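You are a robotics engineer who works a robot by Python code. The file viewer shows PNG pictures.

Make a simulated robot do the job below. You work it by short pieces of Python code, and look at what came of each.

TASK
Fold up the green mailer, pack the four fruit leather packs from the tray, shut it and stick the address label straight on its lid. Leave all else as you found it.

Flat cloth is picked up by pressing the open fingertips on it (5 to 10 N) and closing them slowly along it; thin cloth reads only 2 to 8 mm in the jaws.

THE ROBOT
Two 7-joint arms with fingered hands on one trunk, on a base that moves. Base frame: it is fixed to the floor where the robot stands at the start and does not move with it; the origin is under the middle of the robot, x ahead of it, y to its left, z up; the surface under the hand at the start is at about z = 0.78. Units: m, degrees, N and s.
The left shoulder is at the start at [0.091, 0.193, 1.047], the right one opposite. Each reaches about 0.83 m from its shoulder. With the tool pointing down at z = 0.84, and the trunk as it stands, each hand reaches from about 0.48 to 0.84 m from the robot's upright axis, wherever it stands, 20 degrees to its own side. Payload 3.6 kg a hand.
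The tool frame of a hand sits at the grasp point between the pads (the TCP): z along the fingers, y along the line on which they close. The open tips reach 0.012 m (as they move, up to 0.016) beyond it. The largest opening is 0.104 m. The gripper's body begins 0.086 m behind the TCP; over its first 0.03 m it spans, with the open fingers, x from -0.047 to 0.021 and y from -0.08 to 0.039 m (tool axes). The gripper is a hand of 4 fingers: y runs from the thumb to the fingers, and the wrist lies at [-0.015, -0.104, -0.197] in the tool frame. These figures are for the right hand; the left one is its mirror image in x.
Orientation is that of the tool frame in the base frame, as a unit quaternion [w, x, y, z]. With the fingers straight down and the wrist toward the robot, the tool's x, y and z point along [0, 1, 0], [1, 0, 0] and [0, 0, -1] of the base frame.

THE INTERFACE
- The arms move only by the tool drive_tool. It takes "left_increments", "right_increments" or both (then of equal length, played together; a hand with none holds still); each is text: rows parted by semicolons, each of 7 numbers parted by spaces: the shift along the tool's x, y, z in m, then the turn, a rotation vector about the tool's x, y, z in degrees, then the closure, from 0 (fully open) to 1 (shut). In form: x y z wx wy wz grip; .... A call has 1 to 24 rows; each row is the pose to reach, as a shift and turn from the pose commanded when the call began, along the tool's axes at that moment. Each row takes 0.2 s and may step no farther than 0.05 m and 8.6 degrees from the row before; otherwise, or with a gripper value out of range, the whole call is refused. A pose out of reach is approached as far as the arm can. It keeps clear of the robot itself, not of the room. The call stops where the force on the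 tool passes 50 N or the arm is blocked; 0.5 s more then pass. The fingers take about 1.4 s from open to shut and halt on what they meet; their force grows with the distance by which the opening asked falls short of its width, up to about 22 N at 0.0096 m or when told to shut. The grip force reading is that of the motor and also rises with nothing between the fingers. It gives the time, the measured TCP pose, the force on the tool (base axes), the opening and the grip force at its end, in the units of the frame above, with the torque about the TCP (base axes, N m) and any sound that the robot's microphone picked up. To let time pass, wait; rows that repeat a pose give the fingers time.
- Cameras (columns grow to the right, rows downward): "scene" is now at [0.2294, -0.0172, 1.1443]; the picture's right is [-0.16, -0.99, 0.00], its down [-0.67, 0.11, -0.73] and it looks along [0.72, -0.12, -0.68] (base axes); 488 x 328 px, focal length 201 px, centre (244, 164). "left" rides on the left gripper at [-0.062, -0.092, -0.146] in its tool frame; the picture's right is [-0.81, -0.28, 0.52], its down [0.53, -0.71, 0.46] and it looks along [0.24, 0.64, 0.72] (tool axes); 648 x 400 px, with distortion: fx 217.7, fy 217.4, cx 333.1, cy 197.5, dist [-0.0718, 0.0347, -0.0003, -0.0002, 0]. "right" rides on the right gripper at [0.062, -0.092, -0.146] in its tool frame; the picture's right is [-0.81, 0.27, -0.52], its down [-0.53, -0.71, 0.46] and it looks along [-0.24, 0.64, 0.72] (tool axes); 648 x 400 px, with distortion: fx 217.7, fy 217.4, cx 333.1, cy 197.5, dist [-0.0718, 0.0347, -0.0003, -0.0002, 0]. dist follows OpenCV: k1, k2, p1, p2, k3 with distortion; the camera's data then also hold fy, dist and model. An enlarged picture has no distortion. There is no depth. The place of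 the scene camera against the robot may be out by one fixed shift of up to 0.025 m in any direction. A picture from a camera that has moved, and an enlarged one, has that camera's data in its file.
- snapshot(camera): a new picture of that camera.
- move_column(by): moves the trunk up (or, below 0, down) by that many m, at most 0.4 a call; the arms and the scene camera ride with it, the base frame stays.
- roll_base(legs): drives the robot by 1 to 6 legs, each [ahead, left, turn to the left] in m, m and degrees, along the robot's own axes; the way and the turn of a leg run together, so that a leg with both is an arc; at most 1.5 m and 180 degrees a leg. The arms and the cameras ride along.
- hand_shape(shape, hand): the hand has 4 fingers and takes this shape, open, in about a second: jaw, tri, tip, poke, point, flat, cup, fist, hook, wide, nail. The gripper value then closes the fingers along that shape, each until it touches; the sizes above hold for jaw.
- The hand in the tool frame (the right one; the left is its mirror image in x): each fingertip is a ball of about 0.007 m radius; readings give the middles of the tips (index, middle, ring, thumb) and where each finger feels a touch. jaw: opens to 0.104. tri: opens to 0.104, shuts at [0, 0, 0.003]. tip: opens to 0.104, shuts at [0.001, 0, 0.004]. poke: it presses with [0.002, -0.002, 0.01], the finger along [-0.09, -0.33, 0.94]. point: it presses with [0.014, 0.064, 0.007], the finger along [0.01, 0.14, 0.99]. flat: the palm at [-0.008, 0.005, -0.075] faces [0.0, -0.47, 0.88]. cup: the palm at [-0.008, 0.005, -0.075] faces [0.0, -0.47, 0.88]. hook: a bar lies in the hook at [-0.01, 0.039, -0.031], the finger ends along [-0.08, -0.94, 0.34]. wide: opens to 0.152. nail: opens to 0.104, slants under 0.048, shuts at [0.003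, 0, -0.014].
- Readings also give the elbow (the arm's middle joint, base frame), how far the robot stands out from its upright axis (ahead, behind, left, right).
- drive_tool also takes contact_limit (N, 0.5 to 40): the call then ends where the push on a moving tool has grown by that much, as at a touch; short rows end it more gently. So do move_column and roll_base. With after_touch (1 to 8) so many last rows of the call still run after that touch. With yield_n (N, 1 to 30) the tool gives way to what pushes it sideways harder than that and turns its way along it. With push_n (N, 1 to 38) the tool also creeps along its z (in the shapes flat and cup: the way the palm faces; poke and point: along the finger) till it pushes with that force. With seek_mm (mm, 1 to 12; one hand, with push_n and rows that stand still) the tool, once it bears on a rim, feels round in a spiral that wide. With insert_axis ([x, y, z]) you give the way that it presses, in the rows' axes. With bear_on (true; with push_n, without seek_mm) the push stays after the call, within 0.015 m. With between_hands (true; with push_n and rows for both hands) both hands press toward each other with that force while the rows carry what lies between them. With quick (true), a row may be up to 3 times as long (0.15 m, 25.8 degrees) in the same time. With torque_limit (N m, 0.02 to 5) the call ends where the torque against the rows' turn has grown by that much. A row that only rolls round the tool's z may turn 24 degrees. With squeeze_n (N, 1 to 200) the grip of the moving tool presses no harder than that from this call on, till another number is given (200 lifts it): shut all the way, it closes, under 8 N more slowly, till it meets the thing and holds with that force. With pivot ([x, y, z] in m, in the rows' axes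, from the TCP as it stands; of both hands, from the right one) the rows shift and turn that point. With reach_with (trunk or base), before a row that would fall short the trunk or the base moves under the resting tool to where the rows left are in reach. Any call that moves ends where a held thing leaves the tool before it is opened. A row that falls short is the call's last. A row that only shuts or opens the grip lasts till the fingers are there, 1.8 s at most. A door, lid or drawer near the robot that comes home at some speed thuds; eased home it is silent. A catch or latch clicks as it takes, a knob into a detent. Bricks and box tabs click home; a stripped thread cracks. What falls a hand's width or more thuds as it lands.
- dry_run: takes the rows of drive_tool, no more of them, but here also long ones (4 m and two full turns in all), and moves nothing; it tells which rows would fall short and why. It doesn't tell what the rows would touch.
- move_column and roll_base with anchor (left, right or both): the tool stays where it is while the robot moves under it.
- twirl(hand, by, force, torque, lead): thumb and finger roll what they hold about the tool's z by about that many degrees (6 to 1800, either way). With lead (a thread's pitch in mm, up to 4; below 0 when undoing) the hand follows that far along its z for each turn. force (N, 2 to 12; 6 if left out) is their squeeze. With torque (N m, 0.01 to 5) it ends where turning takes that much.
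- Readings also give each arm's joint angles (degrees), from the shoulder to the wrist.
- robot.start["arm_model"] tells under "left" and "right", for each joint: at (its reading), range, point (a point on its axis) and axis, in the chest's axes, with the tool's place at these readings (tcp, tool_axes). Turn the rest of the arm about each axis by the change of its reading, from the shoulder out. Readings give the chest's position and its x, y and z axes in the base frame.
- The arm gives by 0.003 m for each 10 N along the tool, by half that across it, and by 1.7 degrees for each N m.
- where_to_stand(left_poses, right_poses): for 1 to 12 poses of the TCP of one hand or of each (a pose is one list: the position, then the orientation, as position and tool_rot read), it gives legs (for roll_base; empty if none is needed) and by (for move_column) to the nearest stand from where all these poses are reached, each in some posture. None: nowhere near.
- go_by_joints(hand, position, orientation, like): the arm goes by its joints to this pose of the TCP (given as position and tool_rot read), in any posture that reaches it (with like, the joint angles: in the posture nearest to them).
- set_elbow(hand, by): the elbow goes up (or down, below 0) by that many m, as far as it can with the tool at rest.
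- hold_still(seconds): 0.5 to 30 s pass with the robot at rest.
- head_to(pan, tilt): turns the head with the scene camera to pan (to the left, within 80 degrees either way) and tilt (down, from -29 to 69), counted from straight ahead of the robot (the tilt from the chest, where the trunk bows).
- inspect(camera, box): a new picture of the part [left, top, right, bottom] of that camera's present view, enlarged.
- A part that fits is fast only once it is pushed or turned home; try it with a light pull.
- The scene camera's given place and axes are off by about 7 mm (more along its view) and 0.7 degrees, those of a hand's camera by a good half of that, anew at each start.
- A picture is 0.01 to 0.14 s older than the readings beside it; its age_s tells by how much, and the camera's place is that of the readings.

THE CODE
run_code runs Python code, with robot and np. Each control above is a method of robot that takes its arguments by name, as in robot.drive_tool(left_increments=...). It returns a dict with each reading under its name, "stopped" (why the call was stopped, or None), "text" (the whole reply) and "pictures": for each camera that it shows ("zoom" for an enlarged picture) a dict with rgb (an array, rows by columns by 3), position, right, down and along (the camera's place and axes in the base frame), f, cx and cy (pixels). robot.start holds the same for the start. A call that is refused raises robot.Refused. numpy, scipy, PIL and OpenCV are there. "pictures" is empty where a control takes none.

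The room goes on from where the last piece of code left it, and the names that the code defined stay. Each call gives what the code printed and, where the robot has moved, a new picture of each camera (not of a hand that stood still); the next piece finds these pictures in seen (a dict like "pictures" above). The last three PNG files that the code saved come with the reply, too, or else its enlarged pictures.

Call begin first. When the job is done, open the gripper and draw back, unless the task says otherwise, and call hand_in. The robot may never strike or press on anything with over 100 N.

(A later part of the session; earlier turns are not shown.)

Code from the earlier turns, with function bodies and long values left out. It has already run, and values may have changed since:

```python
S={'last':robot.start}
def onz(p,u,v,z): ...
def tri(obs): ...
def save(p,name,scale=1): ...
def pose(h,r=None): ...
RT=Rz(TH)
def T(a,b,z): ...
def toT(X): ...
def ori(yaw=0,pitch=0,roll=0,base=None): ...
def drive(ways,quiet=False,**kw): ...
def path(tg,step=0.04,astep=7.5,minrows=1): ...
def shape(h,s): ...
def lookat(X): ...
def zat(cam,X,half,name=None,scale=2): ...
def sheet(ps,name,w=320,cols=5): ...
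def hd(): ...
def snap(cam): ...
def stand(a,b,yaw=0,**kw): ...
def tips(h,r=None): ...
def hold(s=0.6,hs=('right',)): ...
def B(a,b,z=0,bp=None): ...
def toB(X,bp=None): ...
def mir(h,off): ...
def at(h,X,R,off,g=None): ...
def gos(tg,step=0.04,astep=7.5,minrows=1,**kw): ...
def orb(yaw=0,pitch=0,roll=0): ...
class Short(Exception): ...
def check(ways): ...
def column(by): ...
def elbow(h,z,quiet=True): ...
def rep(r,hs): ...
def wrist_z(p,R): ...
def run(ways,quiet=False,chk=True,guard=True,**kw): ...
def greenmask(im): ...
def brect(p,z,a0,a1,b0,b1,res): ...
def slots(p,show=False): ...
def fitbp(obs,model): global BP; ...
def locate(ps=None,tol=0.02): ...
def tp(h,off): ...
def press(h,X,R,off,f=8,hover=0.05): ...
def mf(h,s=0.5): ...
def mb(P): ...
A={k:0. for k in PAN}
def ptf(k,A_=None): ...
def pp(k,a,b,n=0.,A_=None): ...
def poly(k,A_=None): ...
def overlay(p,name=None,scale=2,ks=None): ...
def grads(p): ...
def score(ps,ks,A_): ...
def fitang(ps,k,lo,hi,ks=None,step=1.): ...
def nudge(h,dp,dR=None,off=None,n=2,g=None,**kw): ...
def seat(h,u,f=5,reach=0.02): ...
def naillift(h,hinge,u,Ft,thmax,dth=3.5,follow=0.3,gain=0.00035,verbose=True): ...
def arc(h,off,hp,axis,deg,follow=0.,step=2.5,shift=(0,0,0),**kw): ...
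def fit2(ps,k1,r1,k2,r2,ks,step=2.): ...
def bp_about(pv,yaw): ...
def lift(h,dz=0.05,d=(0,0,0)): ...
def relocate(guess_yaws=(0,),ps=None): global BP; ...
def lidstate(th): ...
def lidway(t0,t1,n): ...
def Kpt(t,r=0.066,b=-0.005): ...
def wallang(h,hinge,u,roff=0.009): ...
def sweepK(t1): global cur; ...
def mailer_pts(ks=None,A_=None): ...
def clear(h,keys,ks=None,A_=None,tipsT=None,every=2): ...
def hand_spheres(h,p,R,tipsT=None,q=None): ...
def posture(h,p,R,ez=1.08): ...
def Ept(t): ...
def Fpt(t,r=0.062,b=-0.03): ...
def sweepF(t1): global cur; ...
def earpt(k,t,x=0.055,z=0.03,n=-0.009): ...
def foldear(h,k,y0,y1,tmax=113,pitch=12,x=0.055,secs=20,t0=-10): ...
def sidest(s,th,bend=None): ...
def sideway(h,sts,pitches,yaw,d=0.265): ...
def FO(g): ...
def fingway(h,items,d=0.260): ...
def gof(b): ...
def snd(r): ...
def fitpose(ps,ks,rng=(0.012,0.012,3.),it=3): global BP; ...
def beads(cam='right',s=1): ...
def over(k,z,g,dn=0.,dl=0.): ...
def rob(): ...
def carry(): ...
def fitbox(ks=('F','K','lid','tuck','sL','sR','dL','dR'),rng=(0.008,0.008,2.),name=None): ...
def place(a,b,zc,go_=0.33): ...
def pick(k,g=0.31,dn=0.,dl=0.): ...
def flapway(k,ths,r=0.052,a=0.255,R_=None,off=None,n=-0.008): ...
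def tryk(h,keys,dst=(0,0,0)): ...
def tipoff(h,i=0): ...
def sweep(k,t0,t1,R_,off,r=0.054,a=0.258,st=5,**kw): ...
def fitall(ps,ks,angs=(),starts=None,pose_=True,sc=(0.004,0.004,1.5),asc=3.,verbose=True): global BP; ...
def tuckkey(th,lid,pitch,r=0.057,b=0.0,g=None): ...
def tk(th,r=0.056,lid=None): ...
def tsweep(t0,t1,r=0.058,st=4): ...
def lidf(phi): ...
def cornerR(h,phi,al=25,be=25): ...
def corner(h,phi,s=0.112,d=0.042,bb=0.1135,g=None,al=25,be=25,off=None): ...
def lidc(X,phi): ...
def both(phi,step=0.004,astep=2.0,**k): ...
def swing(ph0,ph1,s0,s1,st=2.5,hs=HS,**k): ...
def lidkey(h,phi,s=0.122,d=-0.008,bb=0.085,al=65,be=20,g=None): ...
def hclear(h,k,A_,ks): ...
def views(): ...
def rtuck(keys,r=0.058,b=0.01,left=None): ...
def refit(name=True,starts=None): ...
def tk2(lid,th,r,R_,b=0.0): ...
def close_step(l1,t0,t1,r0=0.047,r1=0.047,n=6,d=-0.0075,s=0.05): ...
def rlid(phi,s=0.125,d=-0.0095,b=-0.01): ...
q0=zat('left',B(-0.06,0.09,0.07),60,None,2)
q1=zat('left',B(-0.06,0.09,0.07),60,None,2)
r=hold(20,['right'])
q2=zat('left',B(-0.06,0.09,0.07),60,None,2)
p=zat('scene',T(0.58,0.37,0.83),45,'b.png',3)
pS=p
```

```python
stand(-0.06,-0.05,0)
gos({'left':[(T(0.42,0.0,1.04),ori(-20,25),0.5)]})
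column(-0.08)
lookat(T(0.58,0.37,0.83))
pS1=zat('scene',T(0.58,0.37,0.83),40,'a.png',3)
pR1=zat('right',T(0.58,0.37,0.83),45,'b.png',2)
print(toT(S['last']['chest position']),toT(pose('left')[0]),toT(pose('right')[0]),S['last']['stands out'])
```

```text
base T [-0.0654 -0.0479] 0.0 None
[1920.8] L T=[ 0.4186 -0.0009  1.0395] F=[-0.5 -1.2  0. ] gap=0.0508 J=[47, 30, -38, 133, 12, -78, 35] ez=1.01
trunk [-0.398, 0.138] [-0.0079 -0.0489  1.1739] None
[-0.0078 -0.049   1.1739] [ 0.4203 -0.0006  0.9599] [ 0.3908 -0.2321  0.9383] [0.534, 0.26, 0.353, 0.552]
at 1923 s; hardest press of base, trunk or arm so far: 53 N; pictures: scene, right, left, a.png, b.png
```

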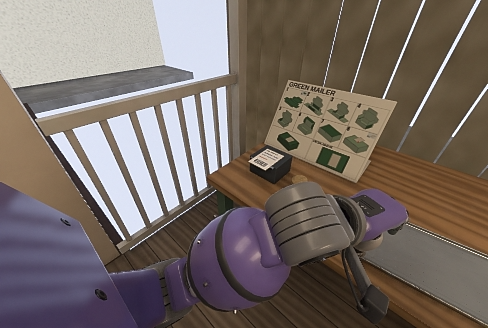

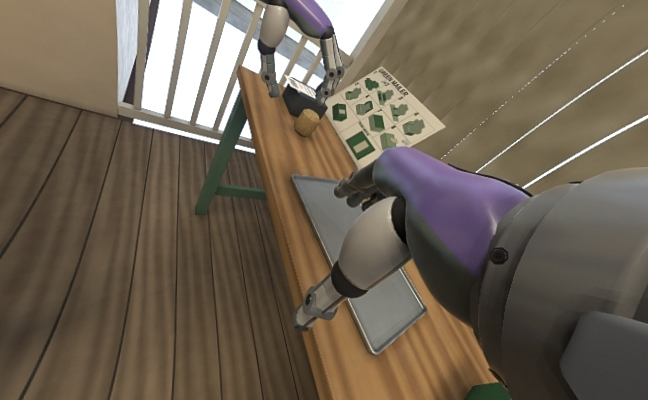

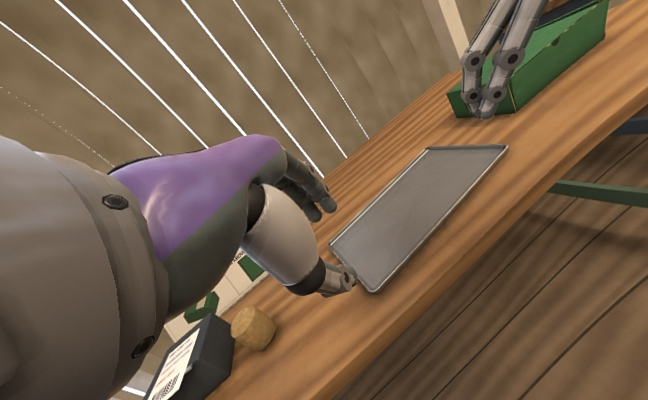

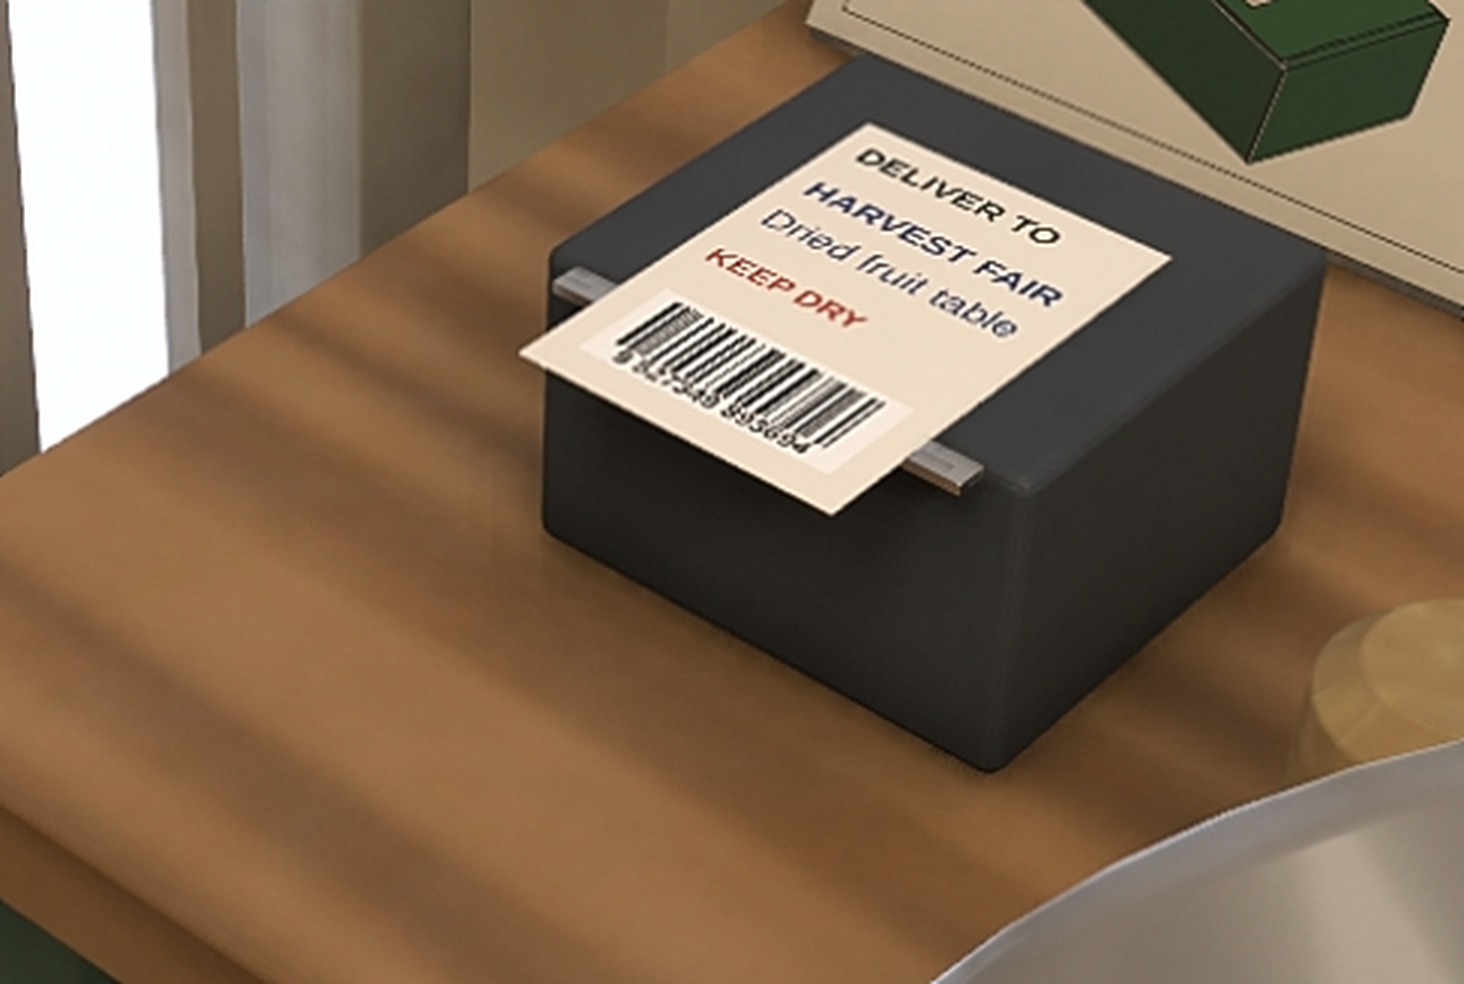

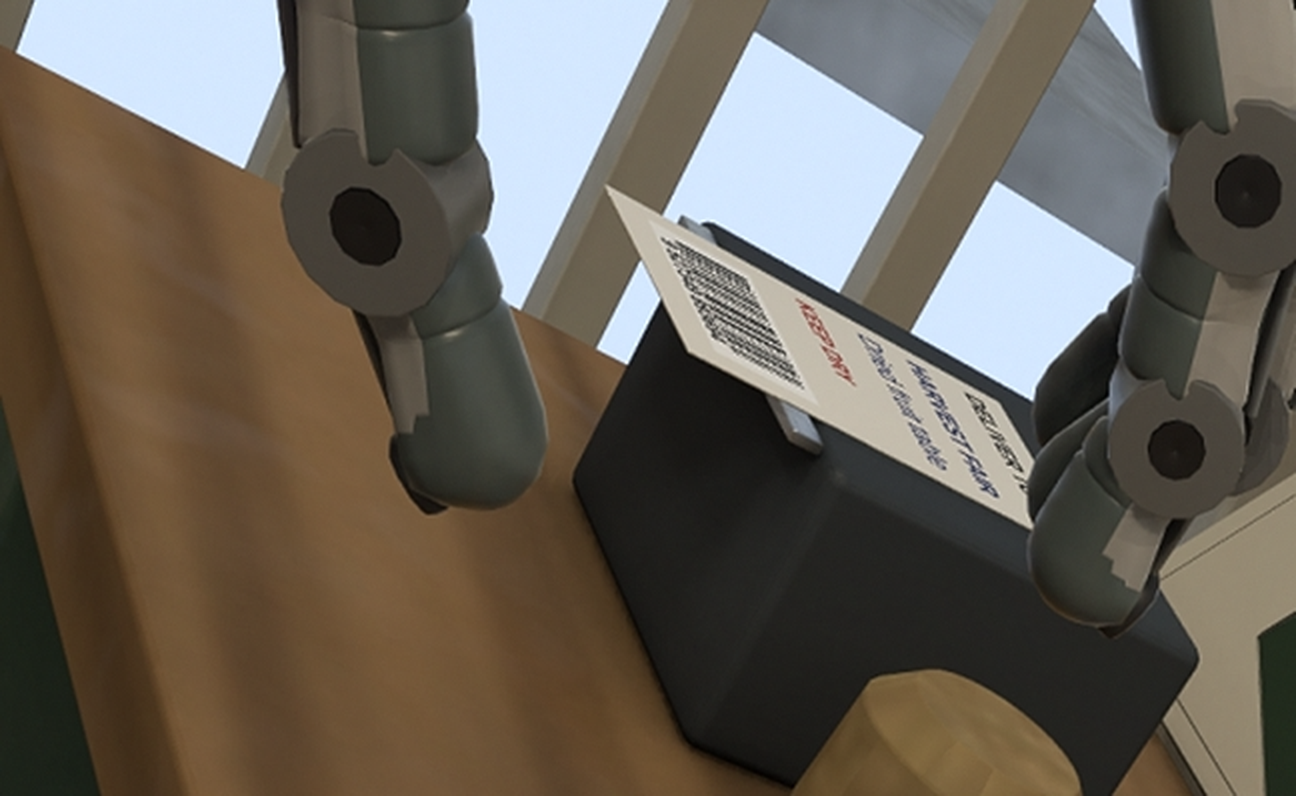

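```python
c1=dict(FL=(553,354),FR=(783,541),BR=(1149,318),BL=(913,157)); c2=dict(FL=(519,353),FR=(833,515),BR=(1172,259),BL=(866,124)); c3=dict(FL=(607,186),FR=(689,353))
for k in c1:
    obs=[(pS,c1[k][0]/3,c1[k][1]/3),(pS1,c2[k][0]/3,c2[k][1]/3)]
    if k in c3: obs.append((pR1,c3[k][0]/2,c3[k][1]/2))
    X=tri(obs); X=X[0] if isinstance(X,tuple) else X; print(k,toT(X))
for z in (0.845,0.85,0.855):
    C={k:toT(onz(pS1,c2[k][0]/3,c2[k][1]/3,z)) for k in c2}; C1={k:toT(onz(pS,c1[k][0]/3,c1[k][1]/3,z)) for k in c2}
    print(z,{k:np.round(v[:2],4).tolist() for k,v in C.items()},np.linalg.norm(C['FL']-C['FR']),np.linalg.norm(C['BR']-C['FR']))
    print('   ',{k:np.round(v[:2],4).tolist() for k,v in C1.items()})
print('base corners',[toT(onz(pS1,u/3,v/3,0.78)) for u,v in ((992,773),(545,528),(1282,528))])
print('bar',[toT(onz(pS1,u/3,v/3,0.85)) for u,v in ((960,487),(553,285),(1030,487))])
p=snap('scene'); print('railing foot',[toT(onz(p,u,v,0.0)) for u,v in ((122,256),(205,203))])
q=snap('right'); print([toT(onz(q,u,v,0.0)) for u,v in ((120,118),(215,140),(0,88))])
```

```text
FL [0.5617 0.4131 0.856 ]
FR [0.562  0.3365 0.8553]
BR [0.6694 0.3325 0.8611]
BL [0.6691 0.4086 0.8612]
0.845 {'FL': [0.5729, 0.423], 'FR': [0.5729, 0.3438], 'BR': [0.691, 0.3438], 'BL': [0.691, 0.4235]} 0.07915805720864583 0.11812205486962345
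    {'FL': [0.5676, 0.4218], 'FR': [0.5674, 0.3436], 'BR': [0.6852, 0.3439], 'BL': [0.6847, 0.422]}
0.85 {'FL': [0.5675, 0.4184], 'FR': [0.5675, 0.3402], 'BR': [0.6843, 0.3402], 'BL': [0.6842, 0.4189]} 0.07823572497024459 0.11674572271703805
    {'FL': [0.5639, 0.4176], 'FR': [0.5637, 0.3402], 'BR': [0.6803, 0.3405], 'BL': [0.6798, 0.4178]}
0.855 {'FL': [0.5622, 0.4139], 'FR': [0.5621, 0.3366], 'BR': [0.6775, 0.3366], 'BL': [0.6775, 0.4144]} 0.07731339273184343 0.11536939056445267
    {'FL': [0.5602, 0.4134], 'FR': [0.56, 0.3367], 'BR': [0.6755, 0.3371], 'BL': [0.675, 0.4136]}
base corners [array([0.5967, 0.3163, 0.78  ]), array([0.5968, 0.4346, 0.78  ]), array([0.7053, 0.3154, 0.78  ])]
bar [array([0.5908, 0.3275, 0.85  ]), array([0.5904, 0.429 , 0.85  ]), array([0.5997, 0.3176, 0.85  ])]
railing foot [array([0.1098, 1.1015, 0.    ]), array([0.7749, 1.0633, 0.    ])]
[array([0.1154, 1.1321, 0.    ]), array([0.6218, 1.1513, 0.    ]), array([-0.2096,  1.1168,  0.    ])]
at 1923 s; hardest press of base, trunk or arm so far: 53 N; pictures: none, as the robot has not moved
```

```python
def go2(tg,step=0.03,astep=6,minrows=1,quiet=False,**kw):
    ways=path(tg,step,astep,minrows); n=len(next(iter(ways.values())))
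    t=check(ways)
    if t: raise Short(t[:700])
    for i in range(0,n,24):
        r=drive({h:w[i:i+24] for h,w in ways.items()},quiet=True,**kw)
        if r['stopped']: break
    if not quiet: rep(r,list(ways))
    snd(r); return r
gos({'right':[(T(0.40,-0.25,1.0),ori(30,15),0.5)]})
stand(-0.07,0.22,0)
RLb=ori(0,72); LP=[-0.002,0,0.0035]
keys=[at('left',T(0.45,0.36,0.95),ori(0,50),LP,0.7),at('left',T(0.47,0.374,0.87),RLb,LP,0.7)]
for o in tryk('left',keys+[at('left',T(0.572,0.374,0.856),RLb,LP,0.7)]): print(o)
go2({'left':keys}); print(toT(S['last']['left_elbow']))
lookat(T(0.58,0.37,0.83))
pS2=zat('scene',T(0.58,0.37,0.85),45,'a.png',3)
pL2=zat('left',T(0.58,0.37,0.85),110,'b.png',2)
```

```text
[1924.7] R T=[ 0.4001 -0.2512  1.0005] F=[ 0.4  0.5 -0.4] gap=0.0554 J=[52, 70, -15, 135, 65, -61, 22] ez=1.07
base T [-0.0643  0.2233] -0.09999999999999964 None
([24, 19, -20, 136, -29, -48, 39], np.float64(0.0), 8, np.float64(0.86))
([15, -14, 7, 105, -38, 22, 28], np.float64(0.0), 9, np.float64(0.86))
([34, -10, 7, 83, -25, 22, 16], np.float64(0.0), 13, np.float64(0.86))
[1931.0] L T=[0.4675 0.3731 0.8714] F=[ 0.3  0.3 -0.4] gap=0.0328 J=[21, 22, -26, 106, -111, -36, 123] ez=0.87
[-0.0057  0.522   0.8702]
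at 1932 s; hardest press of base, trunk or arm so far: 53 N; pictures: scene, right, left, a.png, b.png
```

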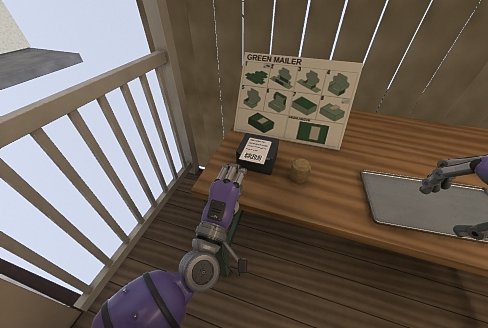

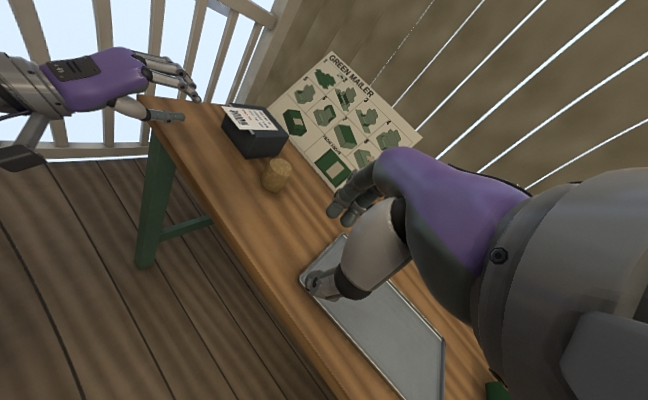

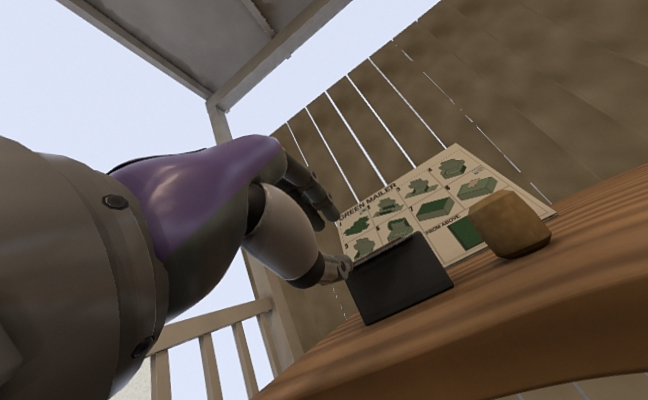

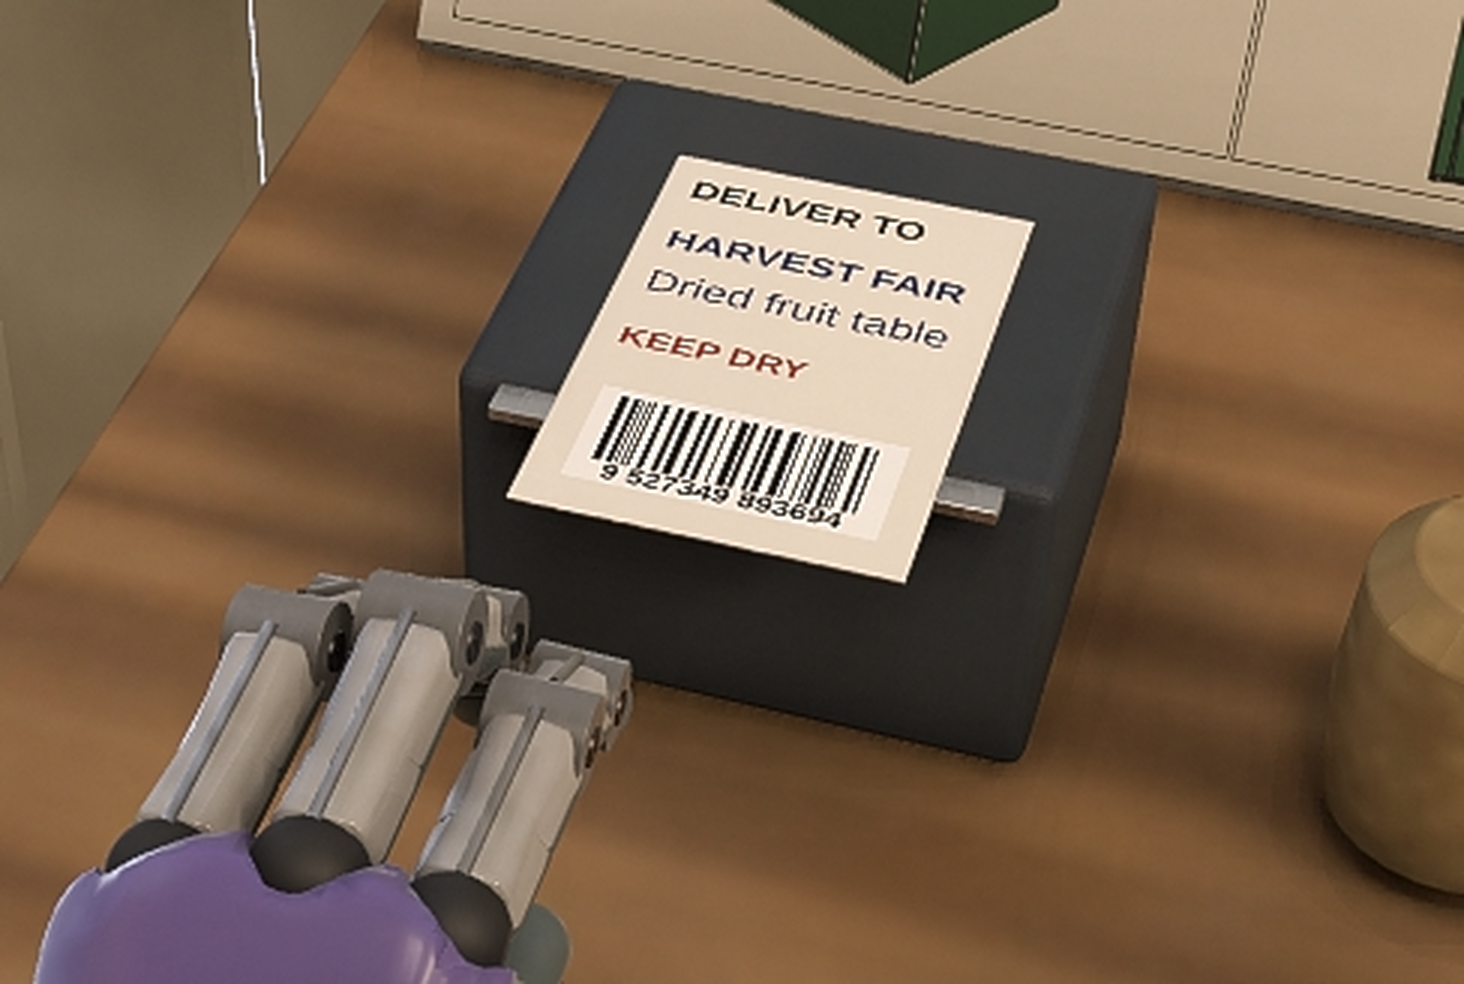

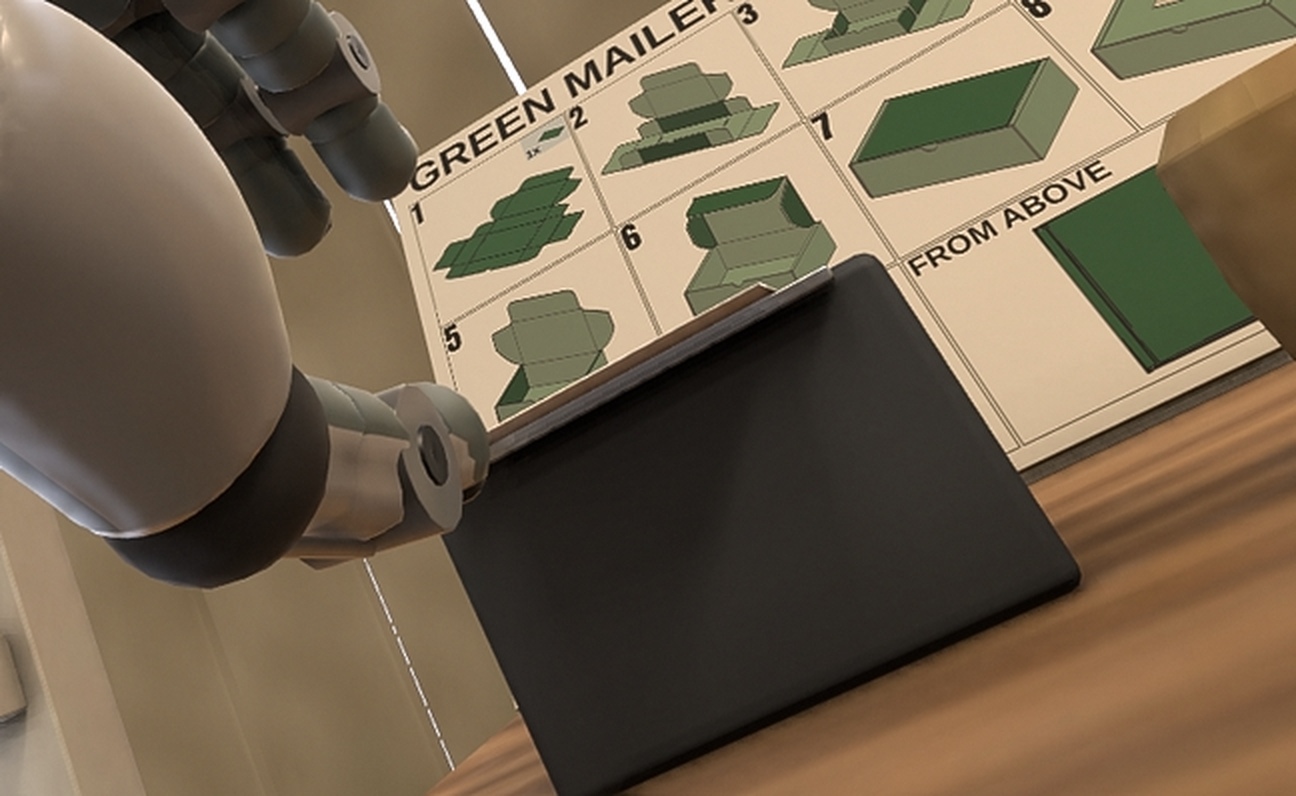

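```python
X,res=tri([(pS2,906/3,582/3),(pL2,763/2,283/2)]); print(toT(X),res)
X,res=tri([(pS2,906/3,582/3),(pL2,763/2,283/2),(pS,783/3,541/3),(pS1,833/3,515/3)]); print(toT(X),res)
zl=X[2]
c4=dict(FL=(507,496),FR=(906,582),BR=(1035,223),BL=(678,155))
print({k:np.round(toT(onz(pS2,u/3,v/3,zl))[:2],4).tolist() for k,(u,v) in c4.items()})
print('bar',[toT(onz(pS2,u/3,v/3,zl-0.001)) for u,v in ((997,517),(489,413))])
go2({'left':[at('left',T(0.535,0.374,zl+0.001),RLb,LP,0.76)]},step=0.01,contact_limit=3)
print(np.round([toT(t) for t in tips('left')],4), toT(S['last']['left_elbow']))
pL3=zat('left',T(0.56,0.37,0.855),90,'a.png',2)
pR3=zat('right',T(0.55,0.37,0.85),45,'b.png',2)
```

```text
[0.5618 0.3338 0.8555] [0.0004787596601818972, 0.0004787596601818084]
[0.5598 0.3345 0.8564] [0.001597763018562768, 0.001197083994094345, 0.0015037662174165565, 0.0008738034304688064]
{'FL': [0.5608, 0.4102], 'FR': [0.5608, 0.3331], 'BR': [0.6759, 0.3331], 'BL': [0.6761, 0.4105]}
bar [array([0.5846, 0.3212, 0.8554]), array([0.5839, 0.4216, 0.8554])]
[1935.3] L T=[0.5326 0.3692 0.8569] F=[-0.4  0.3 -0.3] gap=0.024 J=[32, 20, -28, 91, -113, -35, 129] ez=0.87
[[0.5422 0.364  0.8742]
 [0.5429 0.3806 0.8752]
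 [0.5385 0.3977 0.8758]
 [0.5293 0.3694 0.8363]] [0.0529 0.5075 0.8687]
at 1935 s; hardest press of base, trunk or arm so far: 53 N; pictures: scene, left, a.png, b.png
```

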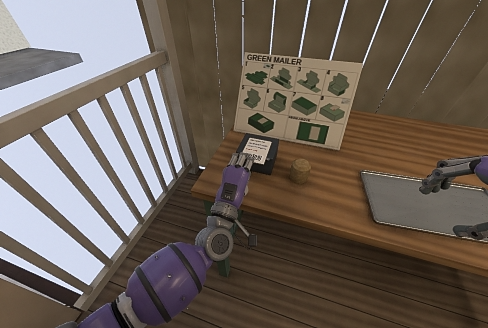

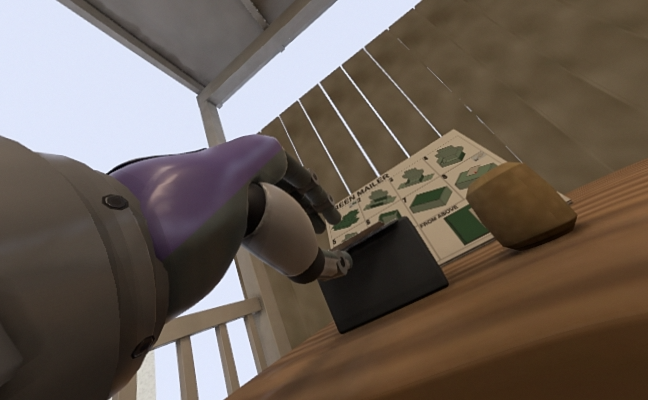

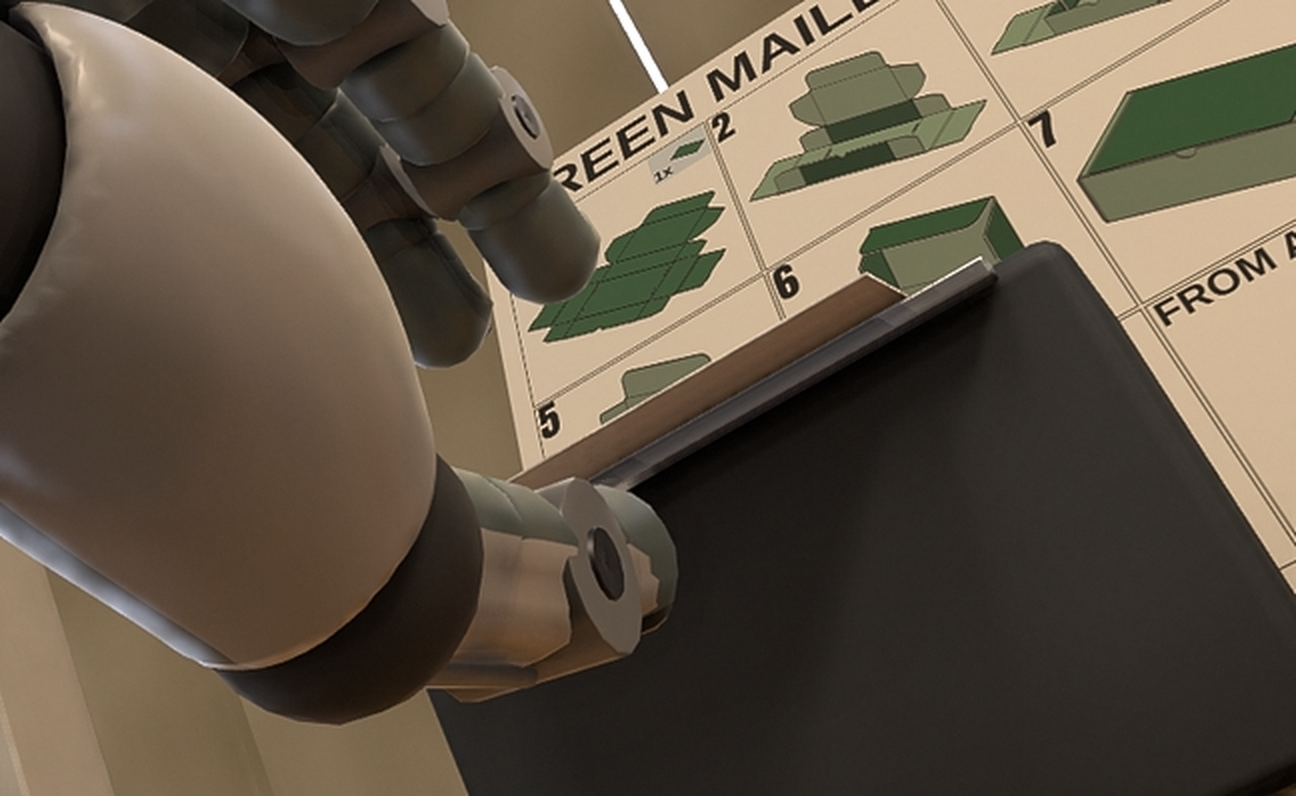

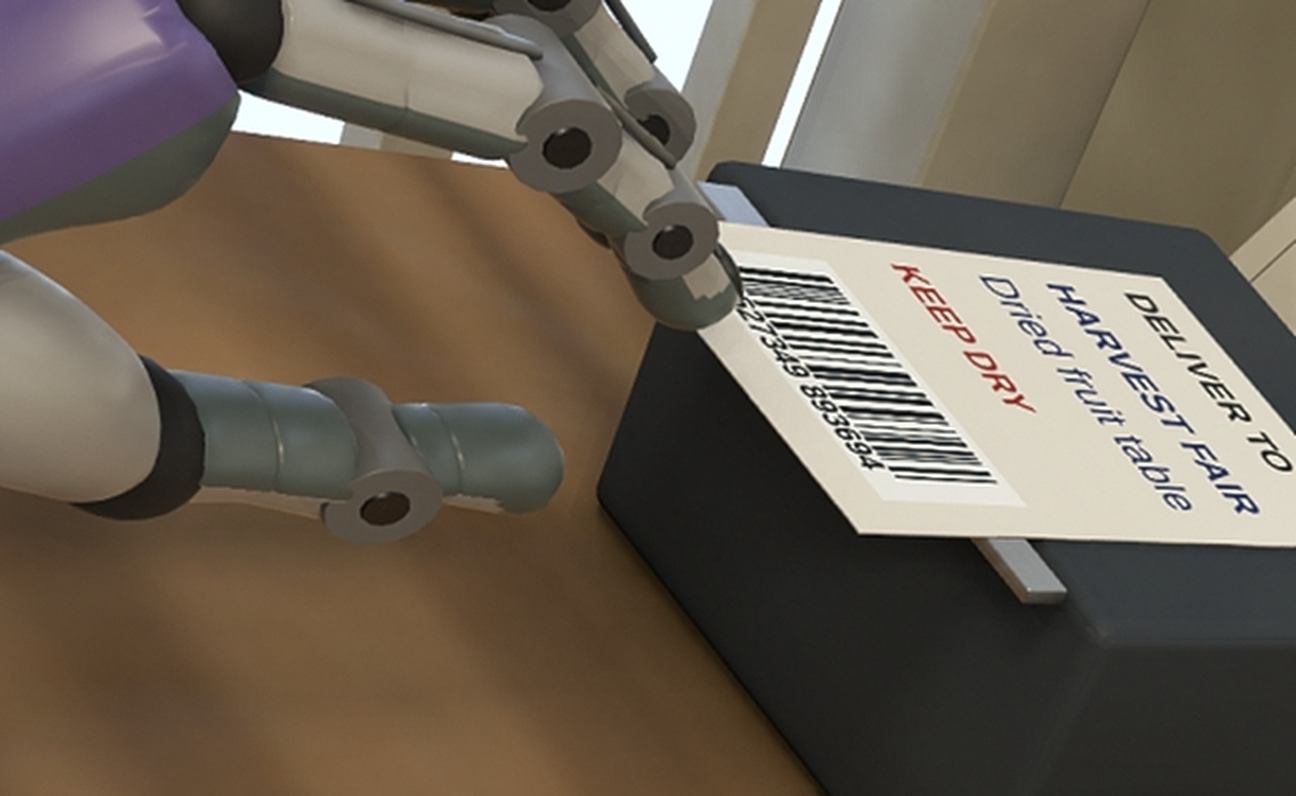

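```python
RLb=ori(0,74)
r=go2({'left':[at('left',T(0.5725,0.3735,0.8562),RLb,LP,0.82)]},step=0.005,contact_limit=2)
tt=np.array([toT(t) for t in tips('left')]); print(np.round(tt,4))
assert not r['stopped']
mid=(tt[3]+(tt[0]+tt[1])/2)/2; dz=np.array([0.5732,0.3722,0.8562])-mid; print(mid,dz)
if np.linalg.norm(dz)>0.001: nudge('left',RT@dz)
tt=np.array([toT(t) for t in tips('left')]); print(np.round(tt,4))
pR3=zat('right',T(0.57,0.37,0.85),35,'a.png',2)
r=go2({'left':[(None,None,1.0)]},minrows=10,squeeze_n=7); r=hold(1.5,['left']); snd(r)
print(np.round([toT(t) for t in tips('left')],4),r['left_touch'],r['left_grip_force'] if 'left_grip_force' in r else None)
pR4=zat('right',T(0.57,0.37,0.85),35,'b.png',2)
```

```text
[1937.5] L T=[0.5681 0.3733 0.8582] F=[-0.8 -0.  -0.4] gap=0.0181 J=[40, 19, -31, 82, -116, -39, 135] ez=0.87
[[0.5773 0.3665 0.8729]
 [0.5767 0.3848 0.8722]
 [0.5733 0.4012 0.8743]
 [0.5659 0.3729 0.8405]]
[0.5714 0.3743 0.8565] [ 0.0018 -0.0021 -0.0003]
[[0.5787 0.3637 0.8732]
 [0.5781 0.382  0.8724]
 [0.5748 0.3984 0.8745]
 [0.5674 0.3701 0.8407]]
[1941.1] L T=[0.5696 0.3706 0.8586] Fm=[-0.1 -0.   0.1] gap=0.0057 J=[40, 19, -32, 81, -116, -39, 135] ez=0.88 touch=imrt
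[1942.6] L T=[0.5695 0.3706 0.8586] Fm=[ 0.2 -0.   0.1] gap=0.0049 J=[40, 19, -32, 81, -116, -39, 135] ez=0.88 touch=imrt
[[0.5746 0.3645 0.8647]
 [0.5746 0.3823 0.8653]
 [0.5723 0.3982 0.8645]
 [0.5693 0.3703 0.8521]] [[-0.0062, 0.0016, 0.0053], [0.0111, 0.0026, 0.0052], [0.0265, 0.0001, 0.0017], [-0.0001, 0.0006, 0.0001]] 7.1
at 1943 s; hardest press of base, trunk or arm so far: 53 N; pictures: scene, left, a.png, b.png
```

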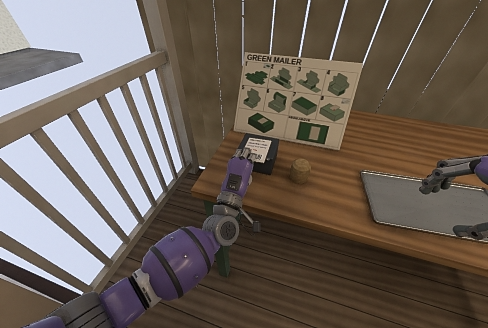

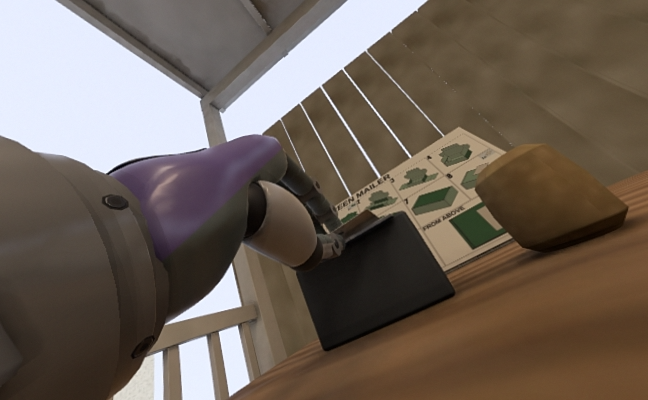

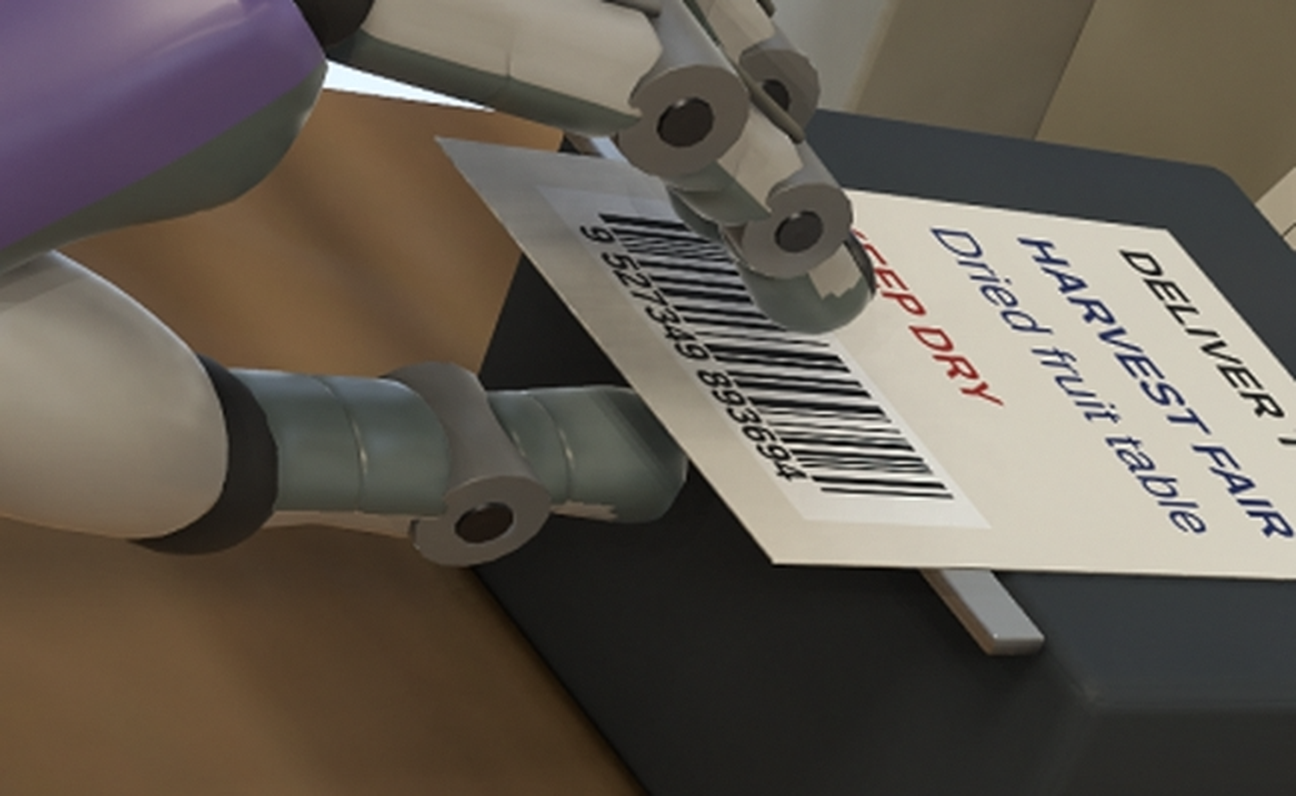

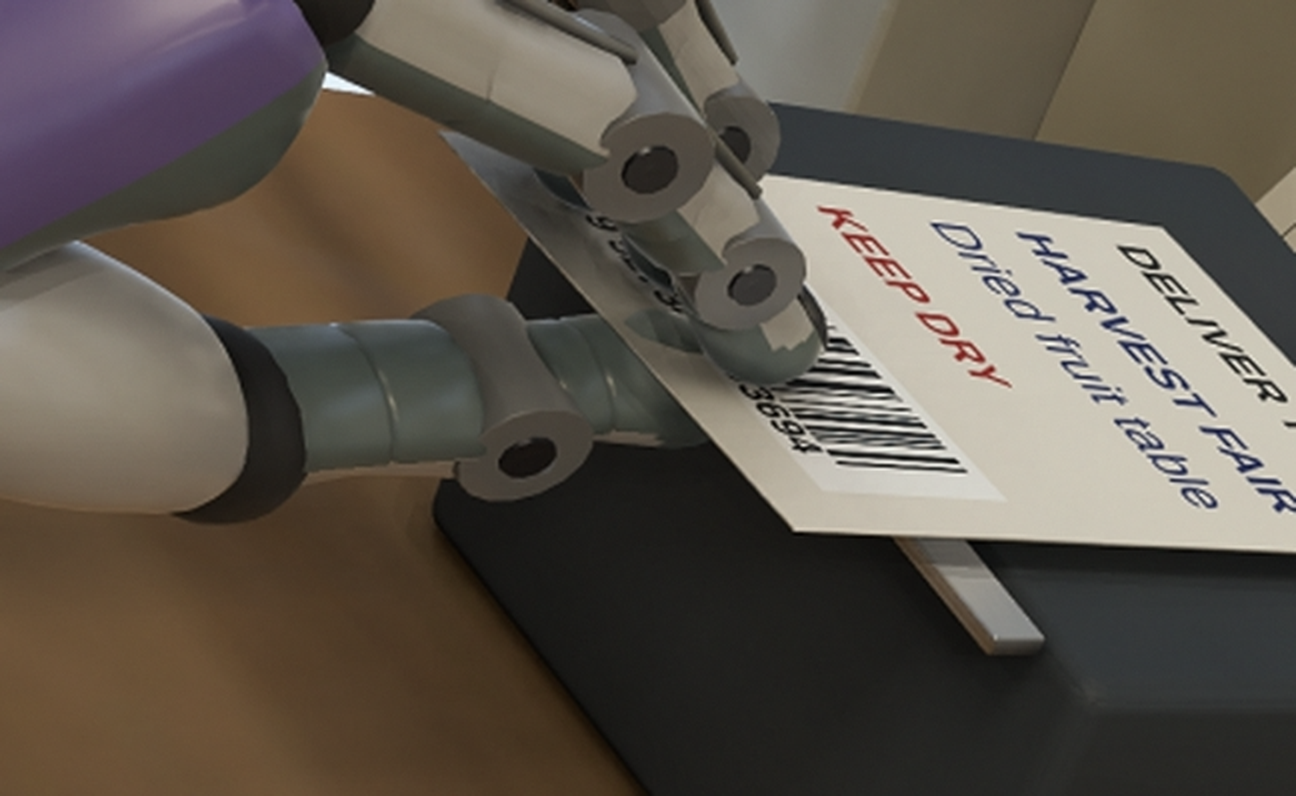

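```python
r=nudge('left',[0,0,0.012],n=6); snd(r); print(r['stopped'],mf('left'))
pR5=zat('right',T(0.6,0.37,0.86),45,None,2)
r=nudge('left',RT@np.array([-0.01,0,0.035]),n=8); snd(r); print(r['stopped'],mf('left'),S['last'].get('left_touch'))
pR6=zat('right',T(0.6,0.37,0.88),45,None,2)
sheet([pR5,pR6],'a.png',w=700,cols=2)
pS3=zat('scene',T(0.6,0.37,0.89),40,'b.png',3)
```

```text
None [ 0.3193 -0.1227  0.07  ]
None [-0.1589 -0.0272  0.33  ] [[-0.0073, 0.0026, 0.003], [0.0111, 0.0006, 0.0033], [0.0269, -0.0008, -0.0002], [0.0004, 0.0005, 0.0017]]
at 1947 s; hardest press of base, trunk or arm so far: 53 N; pictures: scene, left, a.png, b.png
```

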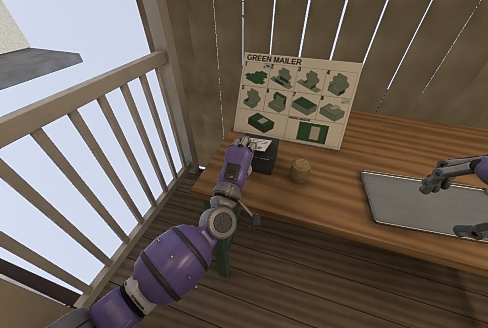

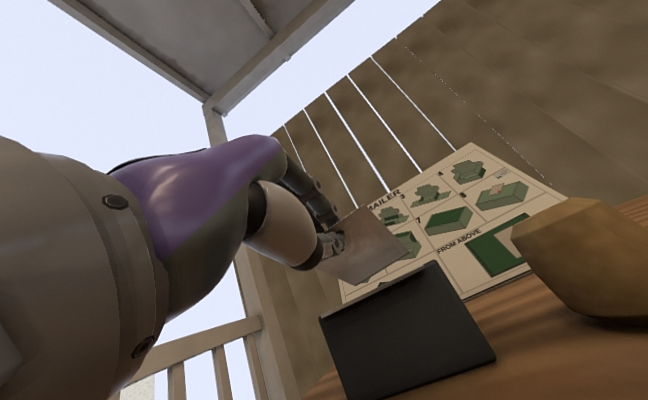

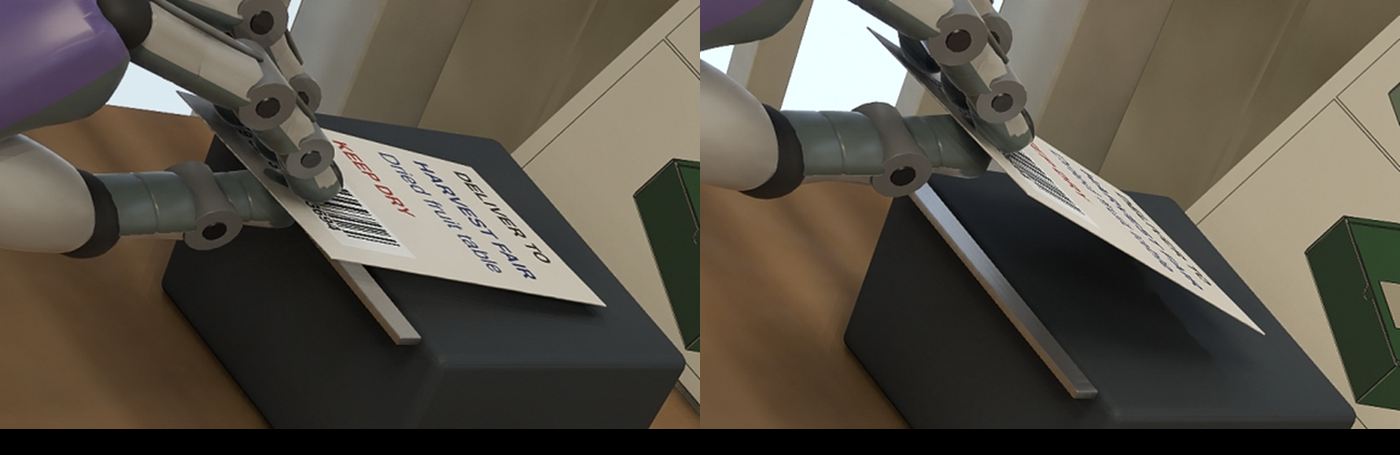

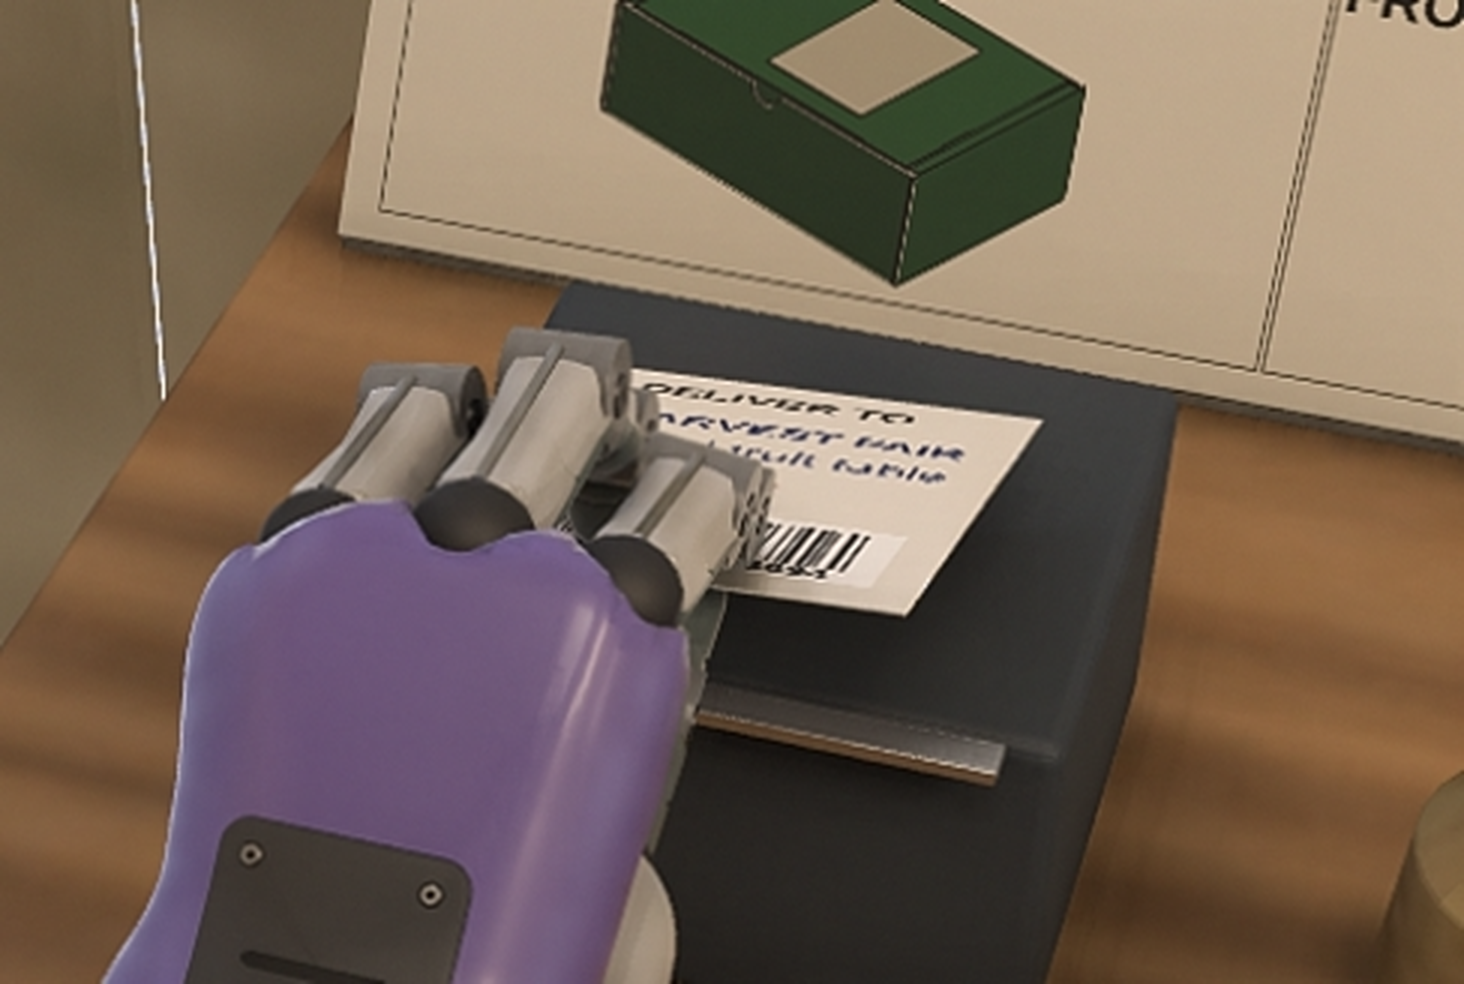

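```python
p,R=pose('left')
go2({'left':[(p+RT@np.array([-0.04,-0.03,0.065]),R,None)]},step=0.012)
print(S['last'].get('left_touch'),S['last']['left_finger_gap'])
pS4=zat('scene',T(0.58,0.36,0.86),50,'b.png',2)
r=stand(-0.06,-0.72,0); snd(r); print(S['last'].get('left_touch'),S['last']['left_finger_gap'])
lookat(B(-0.03,0,0.09))
pS5=zat('scene',B(-0.04,0,0.11),70,'a.png',3)
print(toB(pose('left')[0]),toB(pose('right')[0]),S['last']['stands out'])
```

```text
[1949.0] L T=[0.5192 0.3414 0.9693] F=[0.2 0.3 0.6] gap=0.0045 J=[30, 12, -20, 112, -88, -23, 92] ez=0.86 touch=imrt
[[-0.0069, 0.002, 0.0035], [0.0108, 0.0015, 0.0033], [0.0264, -0.0002, 0.0003], [-0.0016, 0.0018, 0.0018]] 0.0045
base T [-0.0667 -0.6872] -0.3999999999999986 None
[[-0.0064, 0.0023, 0.0023], [0.0115, 0.0005, 0.0027], [0.0269, 0.0003, -0.0001], [-0.0002, 0.001, 0.0019]] 0.0019
[-0.1549  0.0042  0.1903] [-0.2686 -0.3215  0.2197] [0.599, 0.26, 0.31, 0.559]
at 1958 s; hardest press of base, trunk or arm so far: 53 N; pictures: scene, right, left, b.png, a.png
```

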